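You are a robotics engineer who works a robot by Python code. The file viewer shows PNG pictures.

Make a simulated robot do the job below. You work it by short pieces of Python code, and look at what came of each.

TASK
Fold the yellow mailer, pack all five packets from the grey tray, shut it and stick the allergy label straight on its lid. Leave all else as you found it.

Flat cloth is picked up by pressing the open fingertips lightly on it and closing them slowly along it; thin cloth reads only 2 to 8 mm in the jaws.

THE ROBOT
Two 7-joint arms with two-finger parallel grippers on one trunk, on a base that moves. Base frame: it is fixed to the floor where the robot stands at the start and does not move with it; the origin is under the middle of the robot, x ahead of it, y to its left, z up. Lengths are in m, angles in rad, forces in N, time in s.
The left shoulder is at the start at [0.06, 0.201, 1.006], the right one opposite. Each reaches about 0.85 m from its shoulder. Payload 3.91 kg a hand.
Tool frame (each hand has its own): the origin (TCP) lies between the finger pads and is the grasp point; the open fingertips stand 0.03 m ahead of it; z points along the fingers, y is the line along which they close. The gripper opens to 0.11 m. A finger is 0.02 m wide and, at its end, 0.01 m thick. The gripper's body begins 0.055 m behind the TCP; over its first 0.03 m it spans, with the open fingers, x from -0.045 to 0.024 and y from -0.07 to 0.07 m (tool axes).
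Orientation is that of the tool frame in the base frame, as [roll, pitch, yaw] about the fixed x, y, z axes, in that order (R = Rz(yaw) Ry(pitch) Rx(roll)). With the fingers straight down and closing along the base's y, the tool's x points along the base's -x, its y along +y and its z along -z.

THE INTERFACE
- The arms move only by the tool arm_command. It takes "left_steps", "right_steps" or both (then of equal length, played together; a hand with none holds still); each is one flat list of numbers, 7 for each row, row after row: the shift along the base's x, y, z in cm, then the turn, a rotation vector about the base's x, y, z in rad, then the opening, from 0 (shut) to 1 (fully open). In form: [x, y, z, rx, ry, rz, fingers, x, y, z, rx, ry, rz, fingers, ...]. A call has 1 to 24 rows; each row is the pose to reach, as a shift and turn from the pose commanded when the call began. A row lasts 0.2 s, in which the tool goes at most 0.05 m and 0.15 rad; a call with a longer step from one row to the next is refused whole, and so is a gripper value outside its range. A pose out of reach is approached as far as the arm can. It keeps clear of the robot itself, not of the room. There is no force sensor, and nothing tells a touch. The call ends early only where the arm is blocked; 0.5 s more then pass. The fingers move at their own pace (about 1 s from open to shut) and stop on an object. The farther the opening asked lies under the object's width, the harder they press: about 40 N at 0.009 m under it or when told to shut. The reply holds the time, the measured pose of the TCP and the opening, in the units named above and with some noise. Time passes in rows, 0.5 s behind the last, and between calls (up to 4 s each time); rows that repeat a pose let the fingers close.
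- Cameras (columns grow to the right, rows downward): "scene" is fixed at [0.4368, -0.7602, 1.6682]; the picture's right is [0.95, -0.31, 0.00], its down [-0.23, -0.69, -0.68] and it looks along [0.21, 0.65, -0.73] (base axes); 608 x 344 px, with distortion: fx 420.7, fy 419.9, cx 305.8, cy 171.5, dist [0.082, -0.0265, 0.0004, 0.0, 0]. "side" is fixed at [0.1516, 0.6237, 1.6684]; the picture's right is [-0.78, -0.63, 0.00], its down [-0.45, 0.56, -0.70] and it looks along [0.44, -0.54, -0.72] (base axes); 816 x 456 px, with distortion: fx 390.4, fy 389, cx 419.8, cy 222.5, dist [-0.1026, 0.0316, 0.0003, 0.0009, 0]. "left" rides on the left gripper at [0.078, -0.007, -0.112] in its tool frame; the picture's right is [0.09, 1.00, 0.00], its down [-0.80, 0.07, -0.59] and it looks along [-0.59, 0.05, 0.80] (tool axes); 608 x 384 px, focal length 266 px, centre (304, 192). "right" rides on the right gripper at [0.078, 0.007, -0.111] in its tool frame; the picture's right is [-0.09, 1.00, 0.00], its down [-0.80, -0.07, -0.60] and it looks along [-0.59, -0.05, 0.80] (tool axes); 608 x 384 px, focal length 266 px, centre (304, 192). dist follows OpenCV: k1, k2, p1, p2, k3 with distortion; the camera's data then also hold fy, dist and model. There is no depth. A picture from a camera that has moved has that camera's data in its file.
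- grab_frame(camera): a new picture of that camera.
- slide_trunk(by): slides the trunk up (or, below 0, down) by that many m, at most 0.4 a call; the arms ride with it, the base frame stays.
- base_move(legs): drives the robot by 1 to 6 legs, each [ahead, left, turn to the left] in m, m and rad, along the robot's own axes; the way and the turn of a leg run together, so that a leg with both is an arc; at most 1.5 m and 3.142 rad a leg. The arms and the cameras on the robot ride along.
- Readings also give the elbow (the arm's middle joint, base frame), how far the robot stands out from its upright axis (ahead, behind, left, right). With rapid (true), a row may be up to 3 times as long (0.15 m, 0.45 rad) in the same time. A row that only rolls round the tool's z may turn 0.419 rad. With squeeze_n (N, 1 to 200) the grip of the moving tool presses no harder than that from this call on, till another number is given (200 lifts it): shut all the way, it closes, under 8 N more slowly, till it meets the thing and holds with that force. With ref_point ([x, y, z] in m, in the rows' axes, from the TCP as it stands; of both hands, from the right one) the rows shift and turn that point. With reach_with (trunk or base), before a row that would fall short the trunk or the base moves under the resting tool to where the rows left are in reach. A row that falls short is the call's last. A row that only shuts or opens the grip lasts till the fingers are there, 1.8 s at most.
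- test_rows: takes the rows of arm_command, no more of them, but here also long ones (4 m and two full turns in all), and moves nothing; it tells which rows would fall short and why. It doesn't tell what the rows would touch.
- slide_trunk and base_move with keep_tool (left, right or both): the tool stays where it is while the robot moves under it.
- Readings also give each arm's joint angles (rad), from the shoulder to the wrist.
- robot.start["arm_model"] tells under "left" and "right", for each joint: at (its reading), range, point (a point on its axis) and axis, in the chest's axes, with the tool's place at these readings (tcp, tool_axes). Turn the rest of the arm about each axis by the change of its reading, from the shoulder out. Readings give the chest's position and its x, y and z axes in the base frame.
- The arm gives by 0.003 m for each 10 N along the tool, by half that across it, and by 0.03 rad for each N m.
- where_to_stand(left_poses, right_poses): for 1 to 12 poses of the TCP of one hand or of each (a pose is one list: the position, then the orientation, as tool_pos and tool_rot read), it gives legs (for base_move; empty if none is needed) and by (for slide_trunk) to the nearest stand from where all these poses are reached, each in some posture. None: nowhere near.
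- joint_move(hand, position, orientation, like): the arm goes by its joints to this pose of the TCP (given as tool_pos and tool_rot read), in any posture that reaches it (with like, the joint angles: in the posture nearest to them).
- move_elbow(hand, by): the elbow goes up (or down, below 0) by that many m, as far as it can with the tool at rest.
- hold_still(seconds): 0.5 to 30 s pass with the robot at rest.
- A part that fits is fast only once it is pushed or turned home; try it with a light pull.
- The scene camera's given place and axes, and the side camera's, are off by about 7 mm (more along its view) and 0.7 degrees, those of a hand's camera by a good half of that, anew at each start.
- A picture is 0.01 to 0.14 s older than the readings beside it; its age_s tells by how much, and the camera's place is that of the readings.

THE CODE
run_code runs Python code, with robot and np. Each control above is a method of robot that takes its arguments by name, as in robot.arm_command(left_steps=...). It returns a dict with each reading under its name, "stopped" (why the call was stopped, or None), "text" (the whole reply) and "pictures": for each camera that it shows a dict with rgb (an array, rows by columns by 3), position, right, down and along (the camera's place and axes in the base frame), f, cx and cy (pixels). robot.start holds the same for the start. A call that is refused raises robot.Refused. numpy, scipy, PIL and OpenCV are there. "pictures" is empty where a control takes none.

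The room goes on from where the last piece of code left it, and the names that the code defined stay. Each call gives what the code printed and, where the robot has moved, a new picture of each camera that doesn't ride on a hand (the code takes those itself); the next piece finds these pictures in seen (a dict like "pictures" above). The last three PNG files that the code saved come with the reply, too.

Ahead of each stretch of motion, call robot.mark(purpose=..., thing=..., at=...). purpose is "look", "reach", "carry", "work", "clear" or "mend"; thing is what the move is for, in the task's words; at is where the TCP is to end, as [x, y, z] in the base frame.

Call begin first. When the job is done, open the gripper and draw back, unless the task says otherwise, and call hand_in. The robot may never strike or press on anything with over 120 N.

Request:
begin()

```text
The code runs in /workdir/runs/start0.
t: 0.0
left_tool_pos: [0.4242, 0.137, 1.0971]
left_tool_rot: [-3.141, 0.0, 3.141]
left_opening: 0.1103
left_joint angles: [-0.401, 0.279, 0.024, 1.511, -0.325, 1.504, 0.473]
left_elbow: [0.1477, 0.2779, 1.3218]
right_tool_pos: [0.2306, -0.4265, 1.1397]
right_tool_rot: [-3.141, -0.002, -3.141]
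right_opening: 0.1101
right_joint angles: [0.698, -0.328, 0.117, 1.648, -0.253, 1.621, -0.621]
right_elbow: [-0.0231, -0.2449, 1.3315]
trunk travel left (down, up): [-0.45, 0.14]
robot x, y, heading: [0.0025, 0.0005, 0.002]
stands out: [0.474, 0.287, 0.351, 0.497]
chest position: [0.0003, -0.0001, 1.0059]
chest axes: [[1.0, 0.0, -0.0009], [0.0, 1.0, 0.0004], [0.0009, -0.0004, 1.0]]
at 0 s; pictures: scene, side
```

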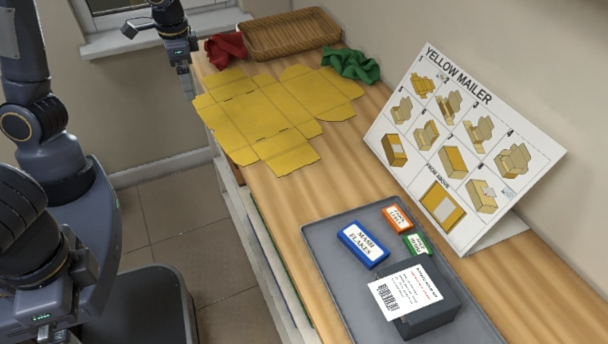

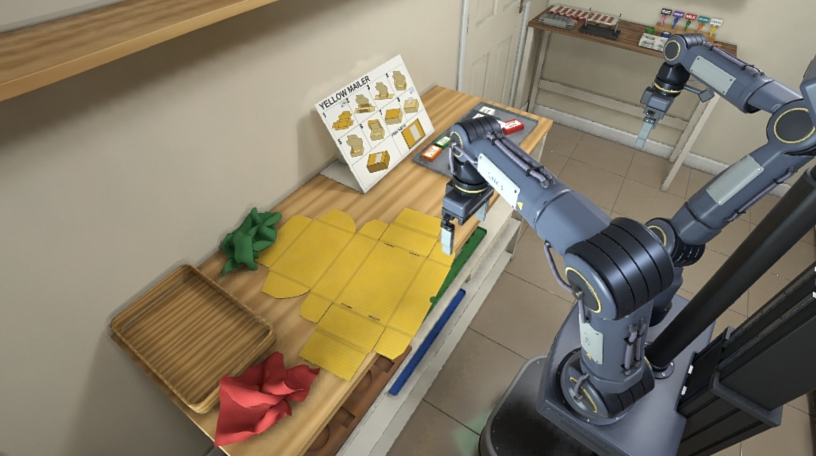

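```python
from PIL import Image
import cv2, json
print(robot.start.keys())
print(robot.start['arm_model'])
P={}
for c in ['scene','side','left','right']:
    r=robot.grab_frame(camera=c)
    p=r['pictures'][c]; P[c]=p
    print(c,{k:v for k,v in p.items() if k!='rgb'})
def save(img,name,s=2,box=None):
    im=Image.fromarray(img)
    if box: im=im.crop(box)
    im=im.resize((int(im.width*s),int(im.height*s)),Image.LANCZOS); im.save(name)
save(P['left']['rgb'],'l.png'); save(P['right']['rgb'],'r.png'); save(P['scene']['rgb'],'sc.png',3)
save(P['side']['rgb'],'sd.png',2)
```

```text
dict_keys(['stopped', 'text', 't', 'left_tool_pos', 'left_tool_rot', 'left_opening', 'left_joint angles', 'left_elbow', 'right_tool_pos', 'right_tool_rot', 'right_opening', 'right_joint angles', 'right_elbow', 'trunk travel left (down, up)', 'robot x, y, heading', 'stands out', 'chest position', 'chest axes', 'pictures', 'arm_model'])
{'left': {'at': [-0.40195, 0.27908, 0.02391, 1.51128, -0.32498, 1.50447, 0.47229], 'range': [[-2.25147, 2.25147], [-1.46608, 2.05949], [-2.56563, 2.56563], [0.03491, 2.6529], [-2.86234, 2.86234], [-2.00713, 2.00713], [-3.00197, 3.00197]], 'point': [[0.0592, 0.1466, -0.151], [0.059, 0.2018, 0.0002], [0.0847, 0.225, 0.0955], [0.1444, 0.2791, 0.318], [0.2332, 0.2338, 0.3115], [0.4217, 0.1375, 0.2977], [0.4218, 0.1375, 0.2277]], 'axis': [[-0.0009, 0.3433, 0.9393], [0.3915, 0.8644, -0.3155], [-0.2526, -0.2288, -0.9401], [0.4125, 0.8535, -0.3185], [-0.8887, 0.4538, 0.065], [0.4548, 0.8906, 0.0], [-0.0012, 0.0006, 1.0]], 'slides': [False, False, False, False, False, False, False], 'tcp': [0.422, 0.1374, 0.0927], 'tool_axes': [[-1.0, -0.0001, -0.0012], [-0.0001, 1.0, -0.0006], [0.0012, -0.0006, -1.0]]}, 'right': {'at': [0.69778, -0.32847, 0.11659, 1.64742, -0.25307, 1.62141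, -0.62204], 'range': [[-2.25147, 2.25147], [-1.46608, 2.05949], [-2.56563, 2.56563], [0.03491, 2.6529], [-2.86234, 2.86234], [-2.00713, 2.00713], [-3.00197, 3.00197]], 'point': [[0.0592, -0.1459, -0.1508], [0.059, -0.201, 0.0004], [0.0339, -0.2141, 0.0977], [-0.0248, -0.2448, 0.3249], [0.0562, -0.3029, 0.33], [0.2284, -0.4263, 0.341], [0.2285, -0.4264, 0.271]], 'axis': [[0.0009, 0.3425, -0.9395], [0.6423, 0.7199, 0.2631], [-0.2482, -0.1294, 0.96], [0.5536, 0.7943, 0.2502], [0.8116, -0.5819, 0.0516], [0.5827, 0.8127, 0.0002], [0.0009, -0.0005, -1.0]], 'slides': [False, False, False, False, False, False, False], 'tcp': [0.2286, -0.4264, 0.136], 'tool_axes': [[-1.0, 0.0, -0.0009], [0.0, 1.0, -0.0005], [0.0009, -0.0005, -1.0]]}}
scene {'position': array([ 0.4368, -0.7602,  1.6682]), 'right': array([ 0.9496, -0.3134,  0.    ]), 'down': array([-0.2292, -0.6944, -0.6821]), 'along': array([ 0.2138,  0.6478, -0.7312]), 'f': 420.7, 'cx': 305.8, 'cy': 171.5, 'fy': 419.9, 'dist': array([ 0.082 , -0.0265,  0.0004,  0.    ,  0.    ]), 'model': 'radial', 'age_s': 0.108}
side {'position': array([0.1516, 0.6237, 1.6684]), 'right': array([-0.7775, -0.6289,  0.    ]), 'down': array([-0.4499,  0.5561, -0.6988]), 'along': array([ 0.4395, -0.5433, -0.7153]), 'f': 390.4, 'cx': 419.8, 'cy': 222.5, 'fy': 389.0, 'dist': array([-0.1026,  0.0316,  0.0003,  0.0009,  0.    ]), 'model': 'radial', 'age_s': 0.087}
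left {'position': array([0.3459, 0.1297, 1.2097]), 'right': array([-0.0882,  0.9961,  0.0012]), 'down': array([0.8016, 0.0703, 0.5937]), 'along': array([ 0.5913,  0.0534, -0.8047]), 'f': 266.4, 'cx': 304.0, 'cy': 192.0, 'age_s': 0.101}
right {'position': array([ 0.1524, -0.4201,  1.2512]), 'right': array([8.780e-02, 9.961e-01, 5.000e-04]), 'down': array([ 0.8019, -0.071 ,  0.5932]), 'along': array([ 0.591 , -0.0517, -0.805 ]), 'f': 266.4, 'cx': 304.0, 'cy': 192.0, 'age_s': 0.075}
at 0 s; pictures: r.png, sc.png, sd.png
```

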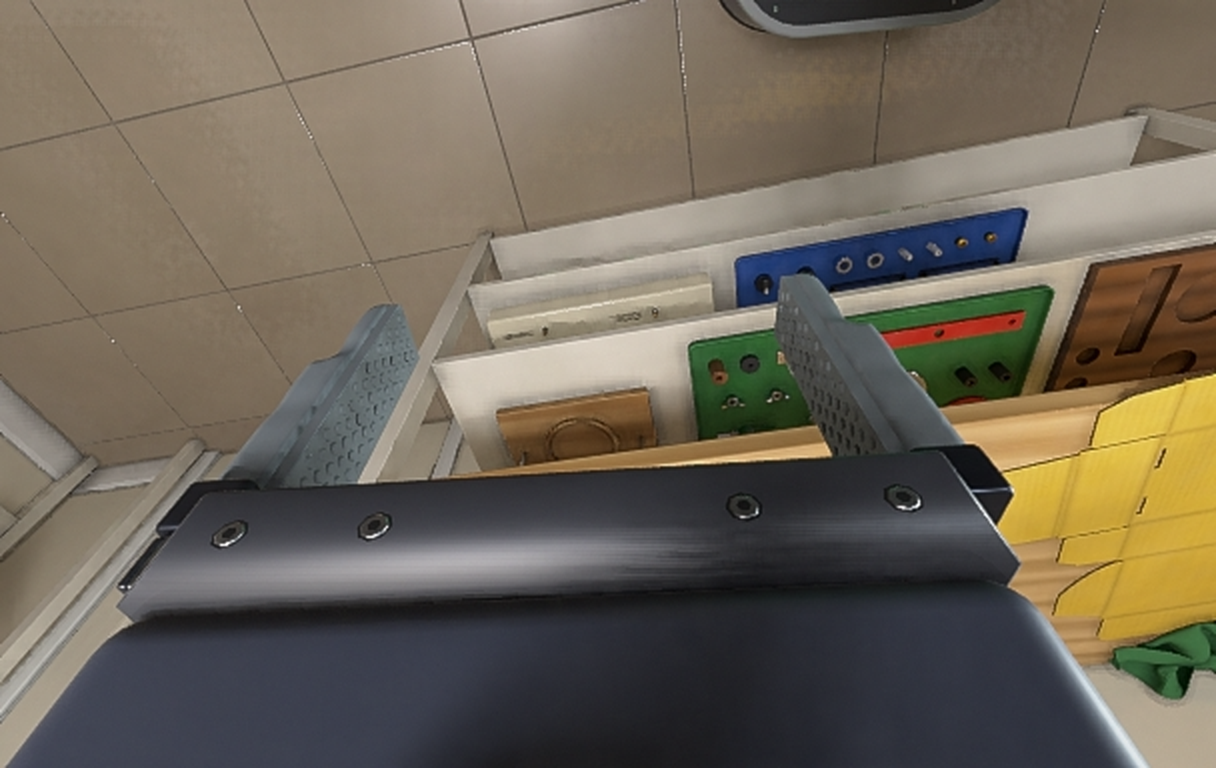

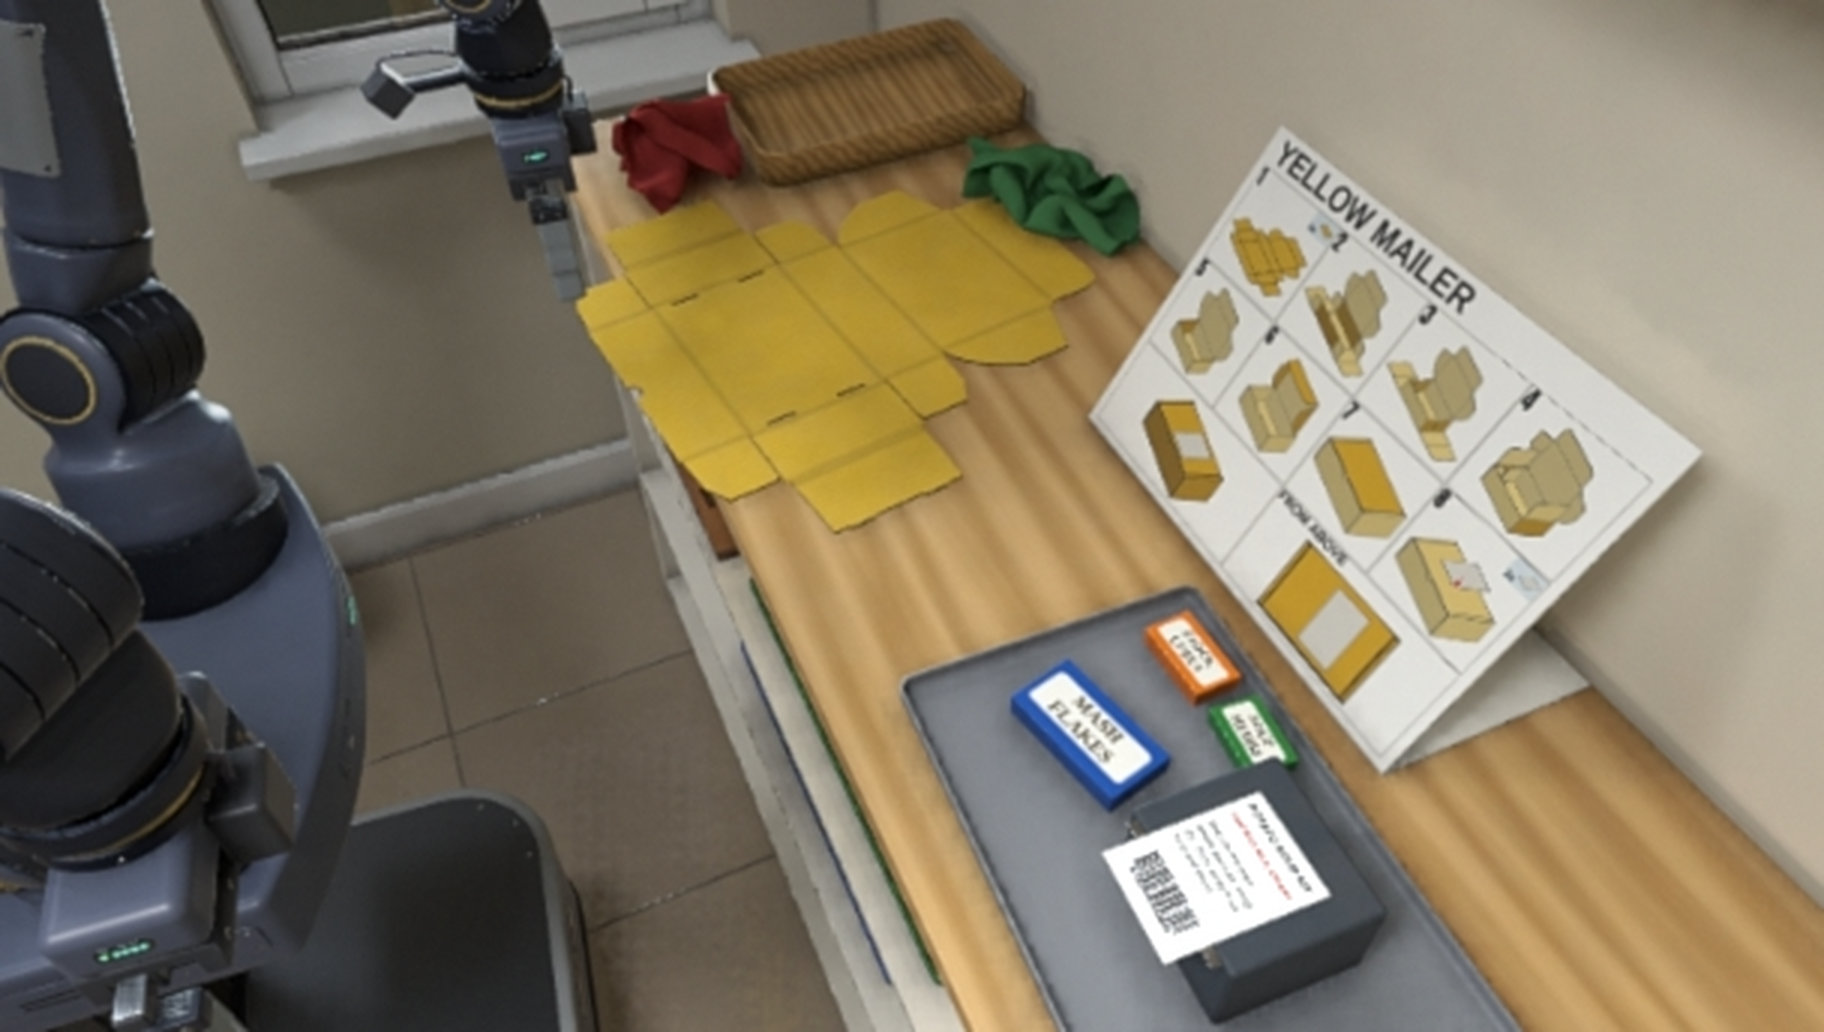

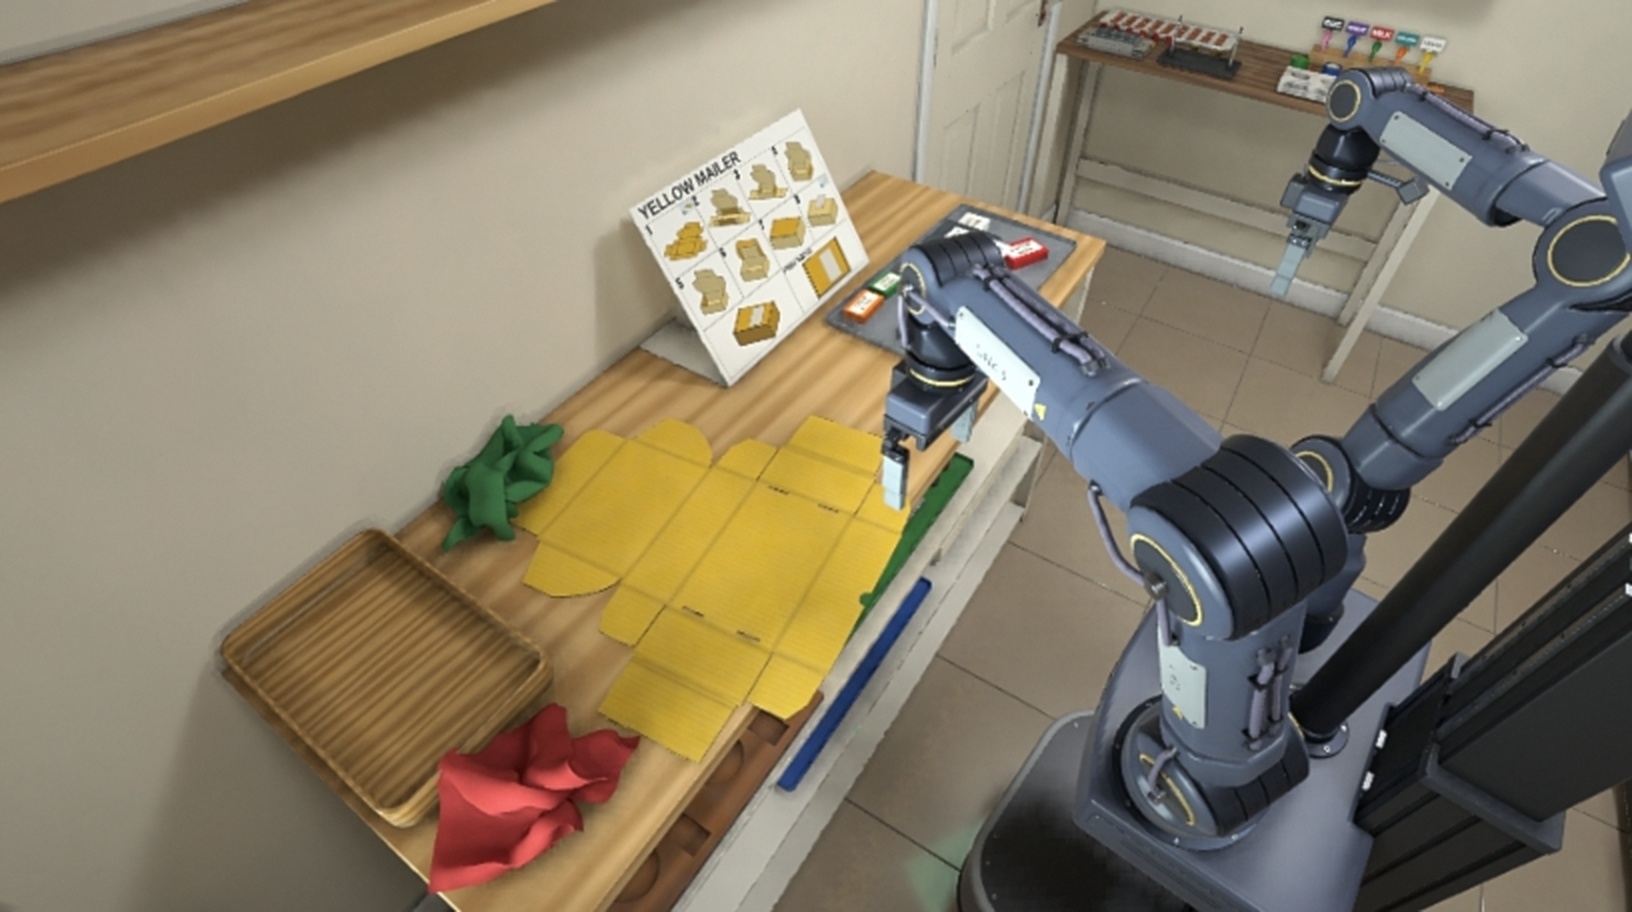

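```python
def avg(c,n=8):
    ims=[]
    for i in range(n):
        p=robot.grab_frame(camera=c)['pictures'][c]; ims.append(p['rgb'].astype(float))
    p=dict(p); p['rgb']=np.clip(np.mean(ims,0),0,255).astype(np.uint8); return p
for c in ['scene','side','left']: P[c]=avg(c)
P0=dict(P)
save(P['scene']['rgb'],'a.png',6,(355,35,575,265))
save(P['side']['rgb'],'b.png',8,(305,45,445,200))
save(P['left']['rgb'][::-1,::-1].copy(),'l.png',2.5)
```

```text
at 0 s; pictures: a.png, b.png, l.png
```

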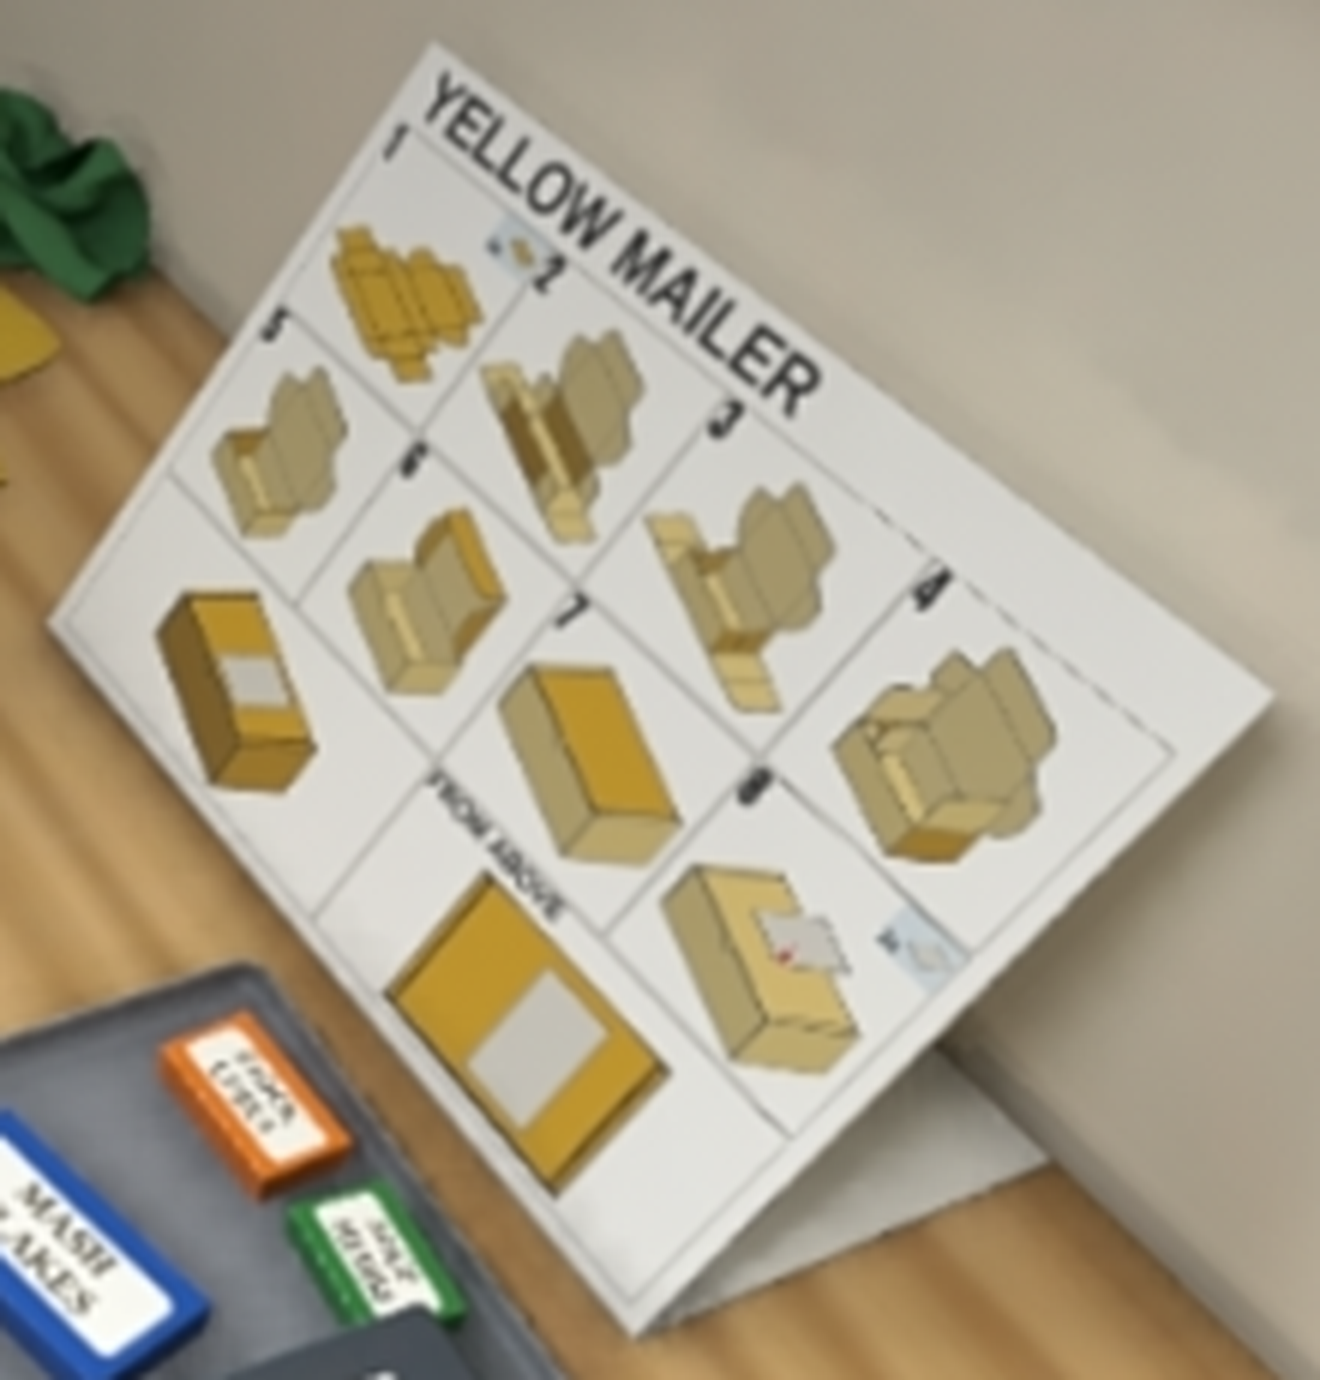

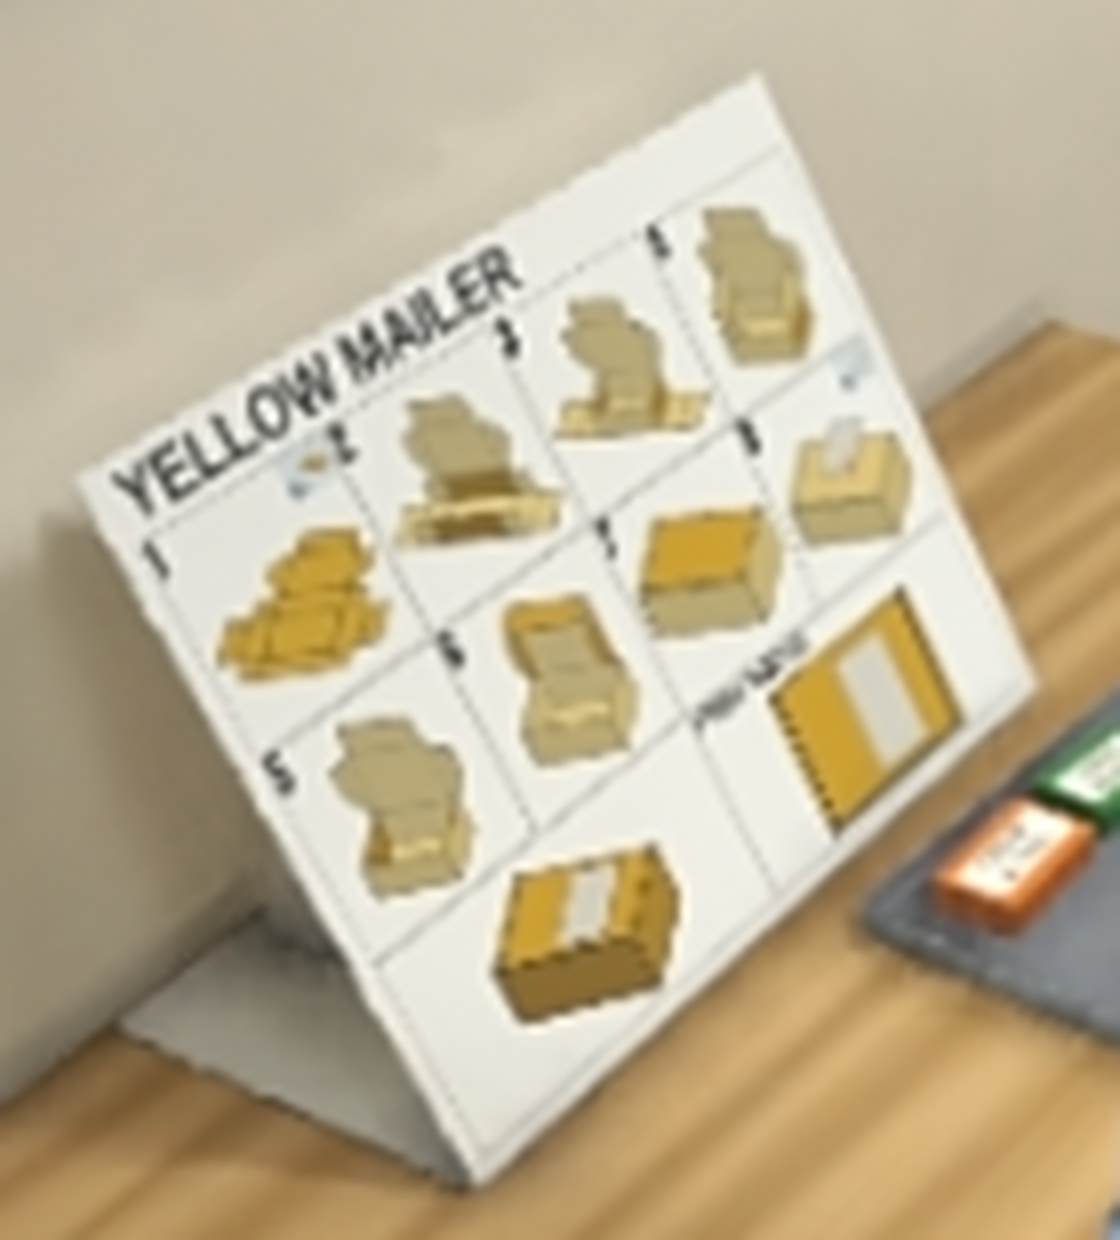

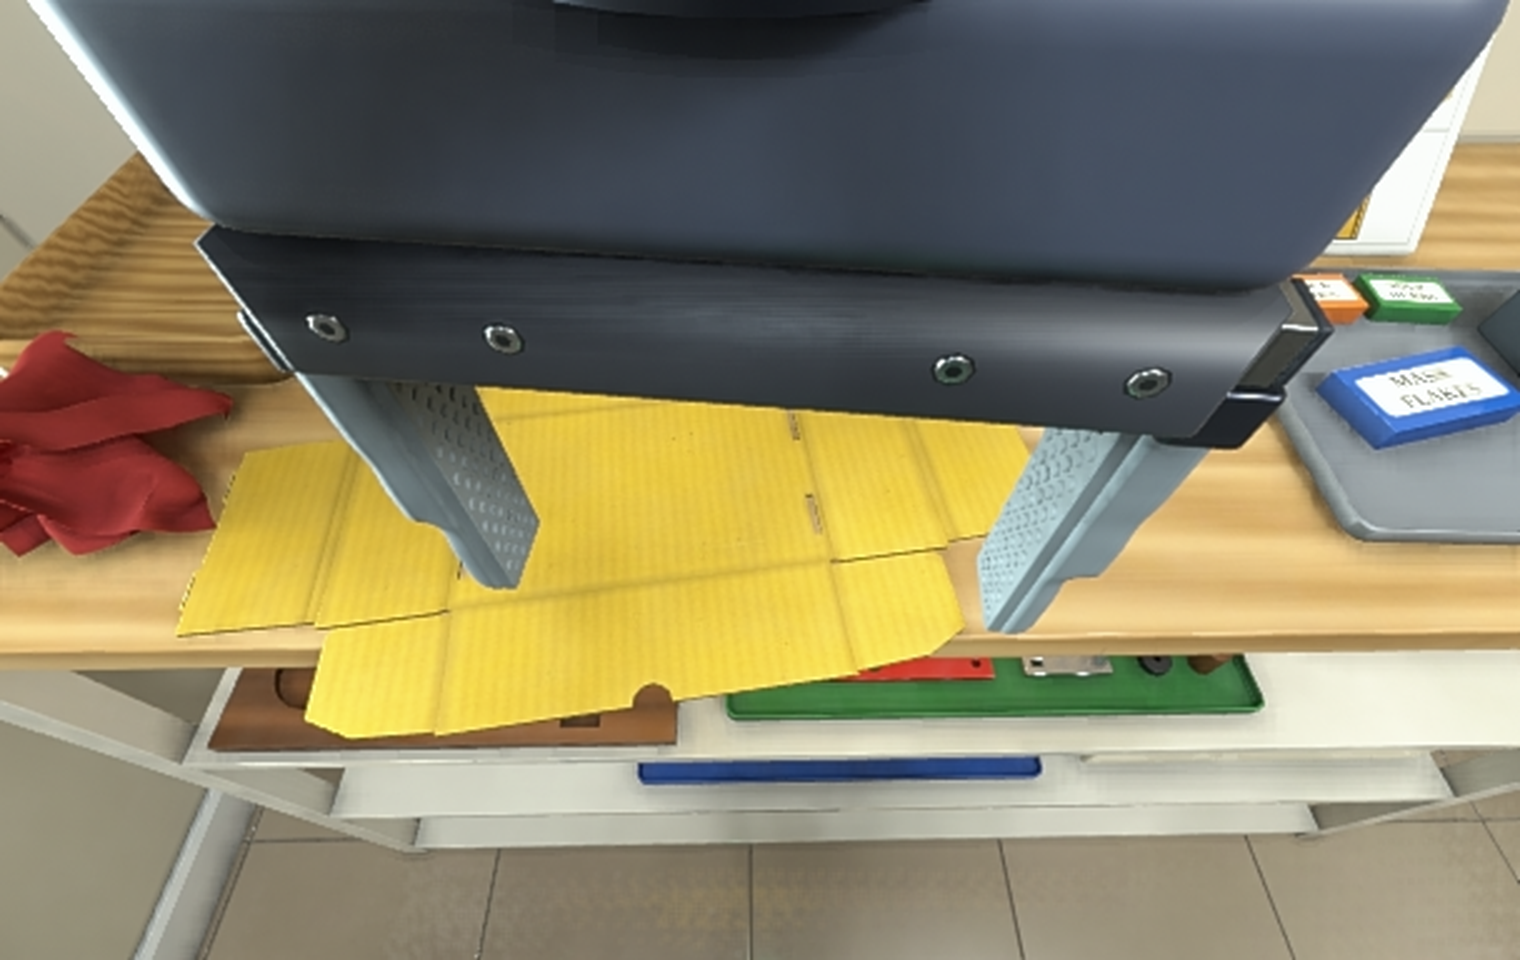

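```python
from scipy.spatial.transform import Rotation as Rot
from PIL import ImageDraw
def Kof(p): return np.array([[p['f'],0,p['cx']],[0,p.get('fy',p['f']),p['cy']],[0,0,1.]])
def Dof(p): return np.array(p.get('dist',np.zeros(5)),float)
def Rof(p): return np.array([p['right'],p['down'],p['along']],float)
def ray(p,uv):
    x=cv2.undistortPoints(np.array(uv,float).reshape(1,1,2),Kof(p),Dof(p)).ravel()
    d=Rof(p).T@np.array([x[0],x[1],1.]); return np.array(p['position'],float),d/np.linalg.norm(d)
def proj(p,X):
    X=np.atleast_2d(np.array(X,float)); c=(X-p['position'])@Rof(p).T
    u,_=cv2.projectPoints(c,np.zeros(3),np.zeros(3),Kof(p),Dof(p)); return u.reshape(-1,2)
def onz(p,uv,z):
    o,d=ray(p,uv); return o+d*(z-o[2])/d[2]
def tri(obs):
    A=np.zeros((3,3));b=np.zeros(3);rs=[]
    for p,uv in obs:
        o,d=ray(p,uv);M=np.eye(3)-np.outer(d,d);A+=M;b+=M@o;rs.append((o,M))
    X=np.linalg.solve(A,b); return X,[np.linalg.norm(M@(X-o)) for o,M in rs]
def zoom(p,name,box,s,pts=None,lines=None,flip=False,grid=10):
    im=Image.fromarray(p['rgb']).crop(box); im=im.resize((int(im.width*s),int(im.height*s)),Image.BICUBIC)
    d=ImageDraw.Draw(im)
    T=lambda u:((u[0]+.5-box[0])*s,(u[1]+.5-box[1])*s)
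    if pts is not None:
        for u in proj(p,pts):
            x,y=T(u); d.ellipse([x-3,y-3,x+3,y+3],outline=(255,0,255))
    if lines is not None:
        for L in lines:
            d.line([T(u) for u in proj(p,L)],fill=(255,0,255),width=1)
    if flip: im=im.rotate(180)
    im.save(name)
zoom(P['scene'],'a.png',(180,55,380,185),8)
zoom(P['side'],'b.png',(250,200,470,390),7)
```

```text
at 0 s; pictures: a.png, b.png
```

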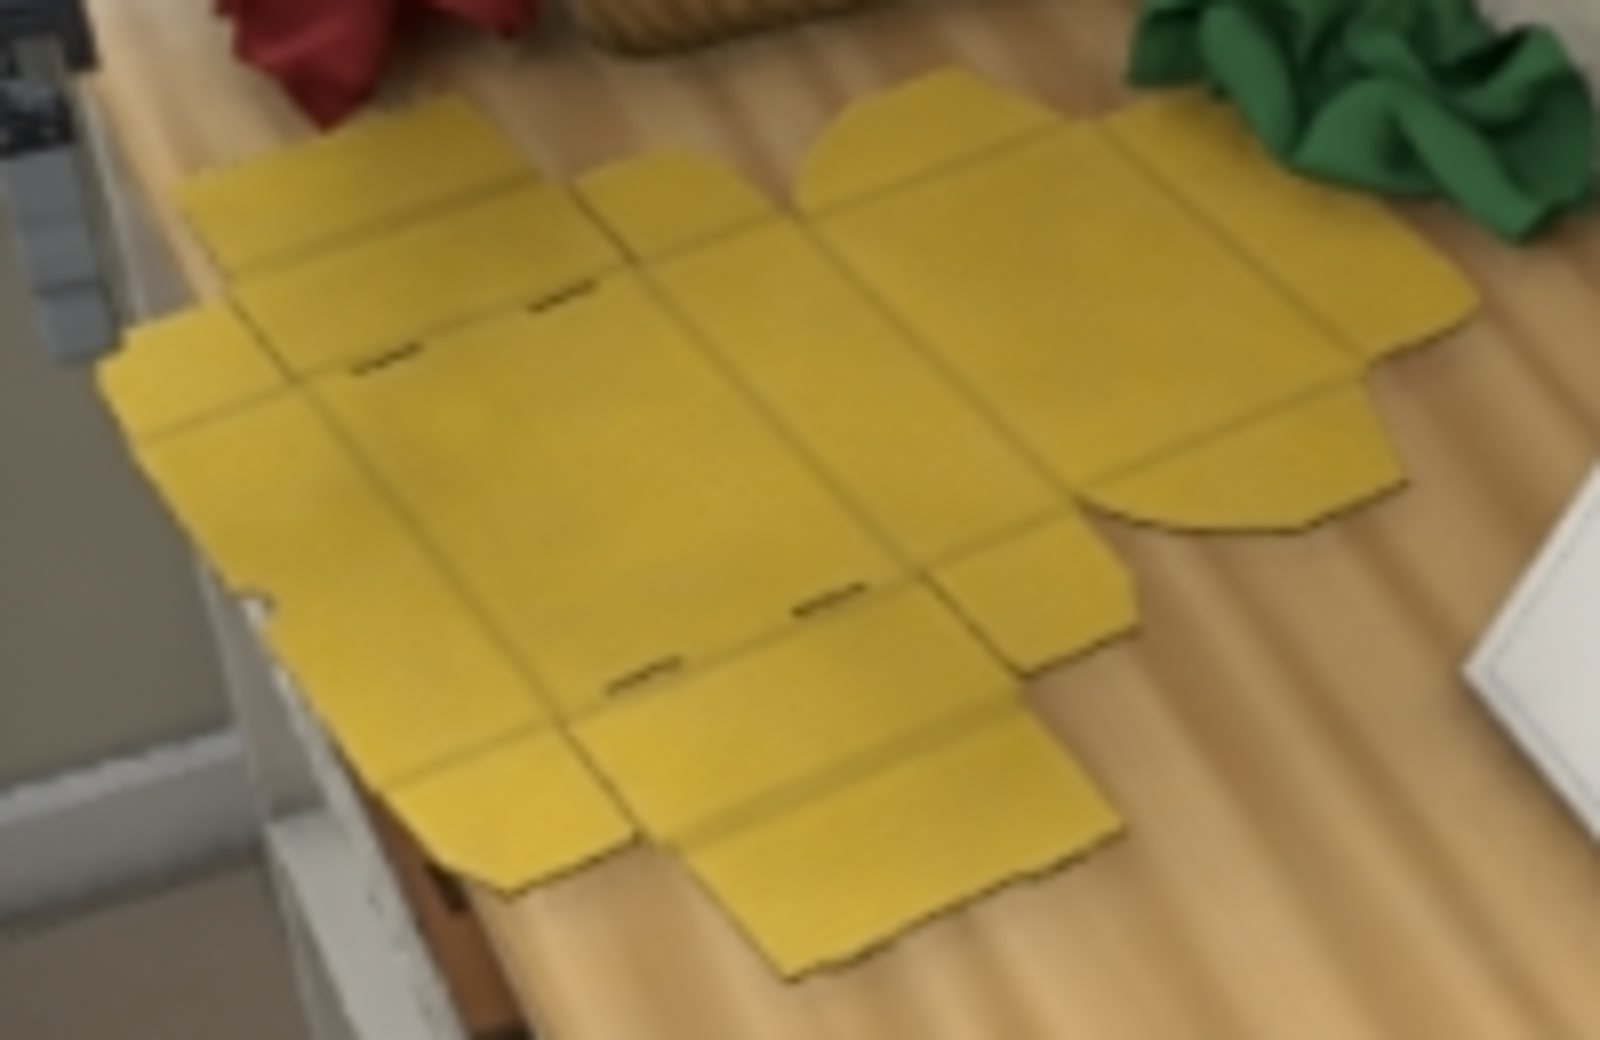

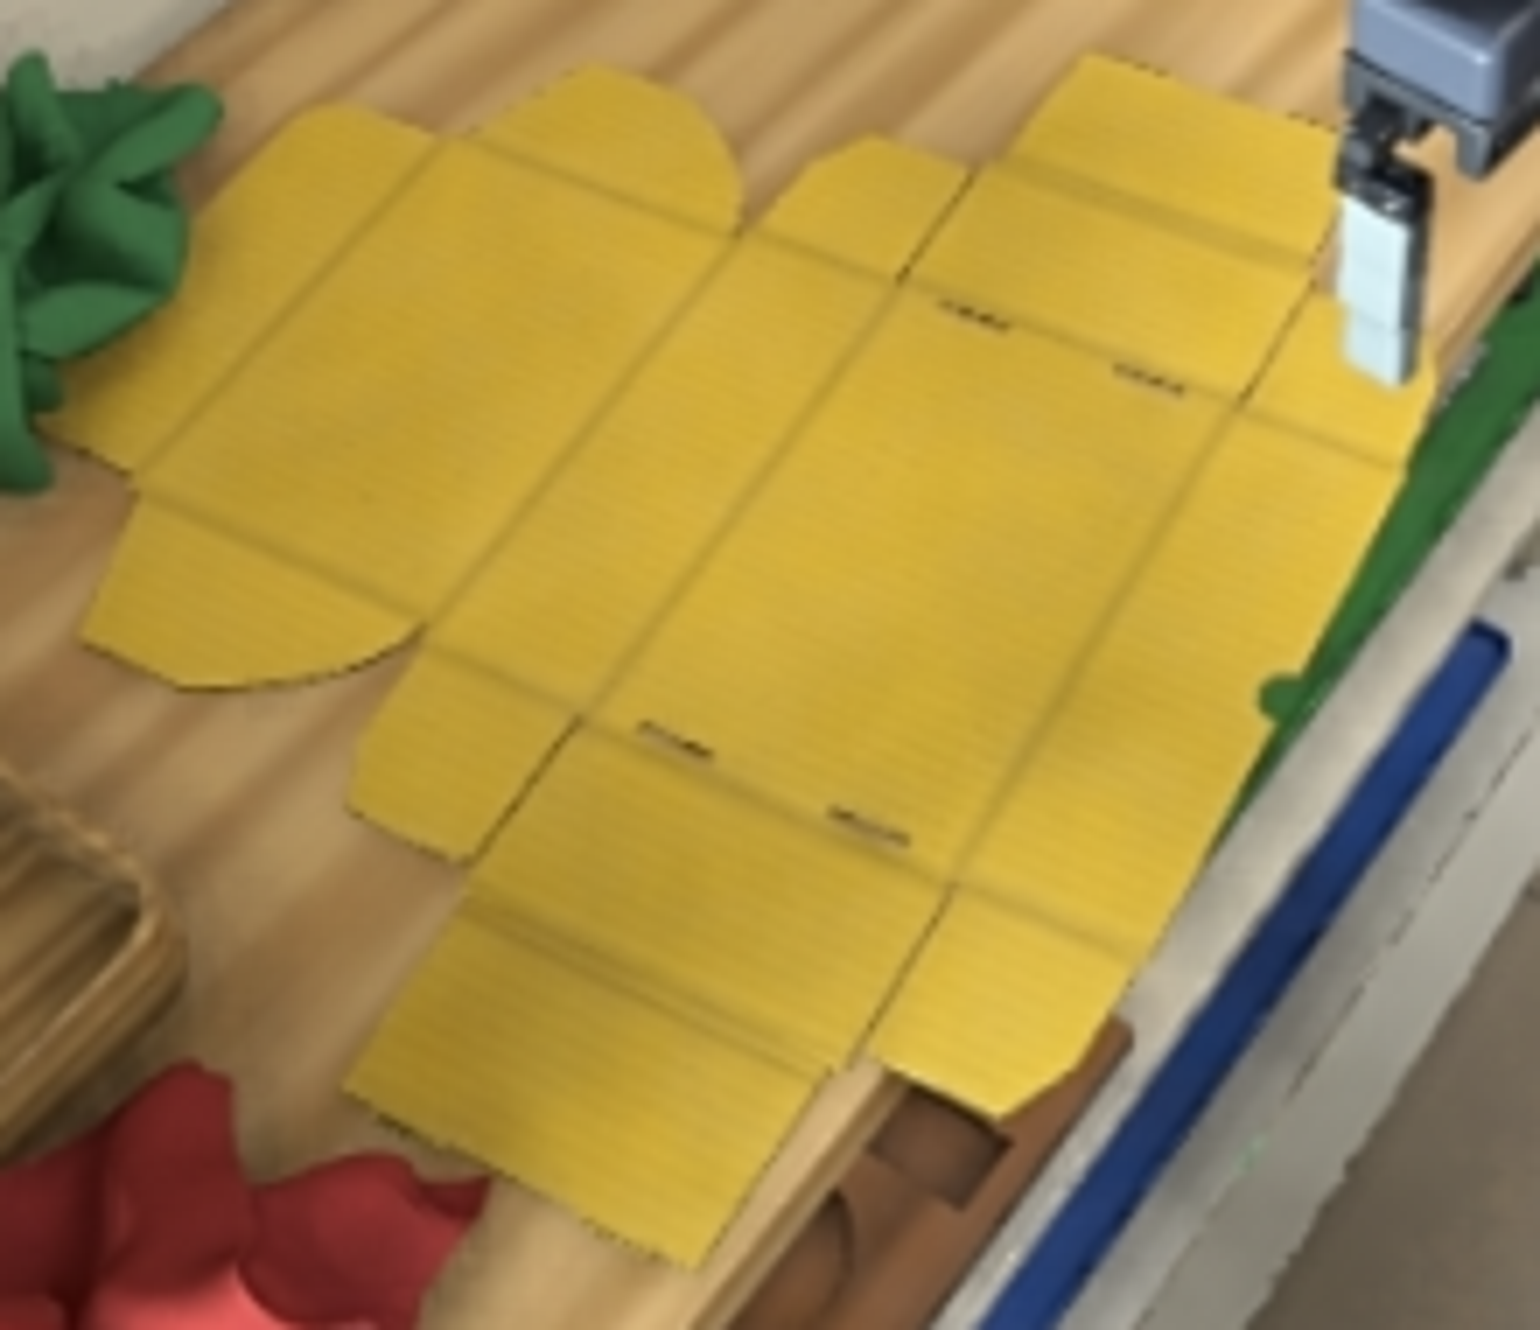

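```python
def U(x,y,box,s): return (x/s+box[0]-.5,y/s+box[1]-.5)
A=lambda x,y:U(x,y,(180,55),8); B=lambda x,y:U(x,y,(250,200),7); Lf=lambda x,y:(608-x/2.5-.5,384-y/2.5-.5)
pts={
'baseFR':[A(562,722),B(1240,407),Lf(832,562)],
'baseFL':[A(298,382),B(955,882),Lf(449,611)],
'baseBR':[A(920,572),B(900,283),None],
'baseBL':[A(638,262),B(582,717),None],
'backR':[A(1072,495),B(740,230),None],
'backL':[A(797,215),B(425,628),None],
'lidR':[A(1368,364),B(443,138),None],
'lidL':[A(1096,122),B(135,475),None],
'innerRB':[A(1124,826),B(1088,54),None],
'innerLB':[A(458,92),B(343,1085),None],
'innerLF':[A(175,186),B(697,1270),Lf(177,635)],
'earFL':[A(97,372),B(1000,1117),Lf(305,718)],
'earBR':[A(1138,626),B(872,133),None],
'earBL':[A(682,144),B(347,803),None],
'wingR':[A(1406,482),B(590,64),None],
'wingL':[A(957,66),B(80,636),None],
'frontL':[A(133,445),B(1138,966),Lf(436,735)],
'frontR':[A(382,792),B(1406,470),Lf(857,671)],
}
for k,v in pts.items():
    X,e=tri([(P['scene'],v[0]),(P['side'],v[1])]); s=''
    if v[2]:
        X2,e2=tri([(P['scene'],v[0]),(P['side'],v[1]),(P['left'],v[2])]); s=(X2.round(4),np.round(e2,4))
    print(k,X.round(4),np.round(e,4),s)
```

```text
baseFR [0.5543 0.1003 0.8602] [0.0025 0.0025] (array([0.5522, 0.102 , 0.858 ]), array([0.0049, 0.0025, 0.0054]))
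baseFL [0.5017 0.319  0.8595] [0.0024 0.0024] (array([0.4995, 0.3203, 0.8589]), array([0.0046, 0.0016, 0.0046]))
baseBR [0.6966 0.1361 0.8615] [0.0017 0.0017] 
baseBL [0.6453 0.3538 0.8598] [0.0021 0.0021] 
backR [0.7634 0.1577 0.8643] [0.0006 0.0006] 
backL [0.7154 0.3647 0.8606] [0.0012 0.0012] 
lidR [0.8993 0.1986 0.8627] [0. 0.] 
lidL [0.8542 0.3901 0.8606] [0.0004 0.0004] 
innerRB [ 0.7235 -0.0107  0.8624] [0.0012 0.0012] 
innerLB [0.6025 0.4965 0.8587] [0.0021 0.0021] 
innerLF [0.476  0.4661 0.8567] [0.0042 0.0042] (array([0.4731, 0.4674, 0.8571]), array([0.0068, 0.0024, 0.0054]))
earFL [0.4342 0.3675 0.8479] [0.0025 0.0025] (array([0.4326, 0.3711, 0.8514]), array([0.0058, 0.0034, 0.0064]))
earBR [0.7622 0.0827 0.8626] [0.0011 0.0011] 
earBL [0.6827 0.429  0.8591] [0.0025 0.0025] 
wingR [0.8856 0.1284 0.8619] [0.0003 0.0003] 
wingL [0.8102 0.4477 0.8605] [0.0015 0.0015] 
frontL [0.4361 0.3034 0.8569] [0.0024 0.0024] (array([0.4334, 0.304 , 0.8565]), array([0.005 , 0.0009, 0.0052]))
frontR [0.4878 0.0854 0.8601] [0.003 0.003] (array([0.4854, 0.087 , 0.8586]), array([0.0054, 0.0024, 0.0053]))
at 0 s; pictures: none, as the robot has not moved
```

```python
def ortho(p,c,yaw,z,xr,yr,s=2000,grid=0.05,name=None,lines=None):
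    # image up = +u (local x), image left = +v (local y)
    us=np.arange(xr[1],xr[0],-1/s); vs=np.arange(yr[1],yr[0],-1/s)
    V,Uu=np.meshgrid(vs,us); cs,sn=np.cos(yaw),np.sin(yaw)
    X=np.stack([c[0]+cs*Uu-sn*V,c[1]+sn*Uu+cs*V,np.full_like(V,z)],-1).reshape(-1,3)
    cc=(X-p['position'])@Rof(p).T; x=cc[:,0]/cc[:,2]; y=cc[:,1]/cc[:,2]; r2=x*x+y*y; D=Dof(p)
    k=1+D[0]*r2+D[1]*r2*r2; xd=x*k+2*D[2]*x*y+D[3]*(r2+2*x*x); yd=y*k+D[2]*(r2+2*y*y)+2*D[3]*x*y
    mu=(p['f']*xd+p['cx']); mv=(p.get('fy',p['f'])*yd+p['cy']); mu[(cc[:,2]<0.01)|(r2>3)]=-50
    im=cv2.remap(p['rgb'],mu.reshape(V.shape).astype(np.float32),mv.reshape(V.shape).astype(np.float32),cv2.INTER_CUBIC)
    I=Image.fromarray(im); d=ImageDraw.Draw(I,'RGBA')
    if grid:
        for u in np.arange(np.ceil(xr[0]/grid)*grid,xr[1],grid):
            yy=(xr[1]-u)*s; d.line([(0,yy),(I.width,yy)],fill=(0,255,255,70)); d.text((2,yy),'%.3f'%u,fill=(255,0,0))
        for v in np.arange(np.ceil(yr[0]/grid)*grid,yr[1],grid):
            xx=(yr[1]-v)*s; d.line([(xx,0),(xx,I.height)],fill=(0,255,255,70)); d.text((xx,2),'%.3f'%v,fill=(255,0,0))
    if lines:
        for L in lines: d.line([((yr[1]-q[1])*s,(xr[1]-q[0])*s) for q in L],fill=(255,0,255,255))
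    if name: I.save(name)
    return I
ortho(P['side'],(0,0),0,0.86,(0.35,1.1),(-1.0,0.9),900,0.1,'a.png')
ortho(P['scene'],(0,0),0,0.86,(0.35,1.1),(-1.0,0.9),900,0.1,'b.png')
ortho(P['side'],(0.5995,0.2273),np.radians(13.7),0.860,(-0.17,0.38),(-0.29,0.29),2400,0.05,'c.png')
```

```text
at 0 s; pictures: a.png, b.png, c.png
```

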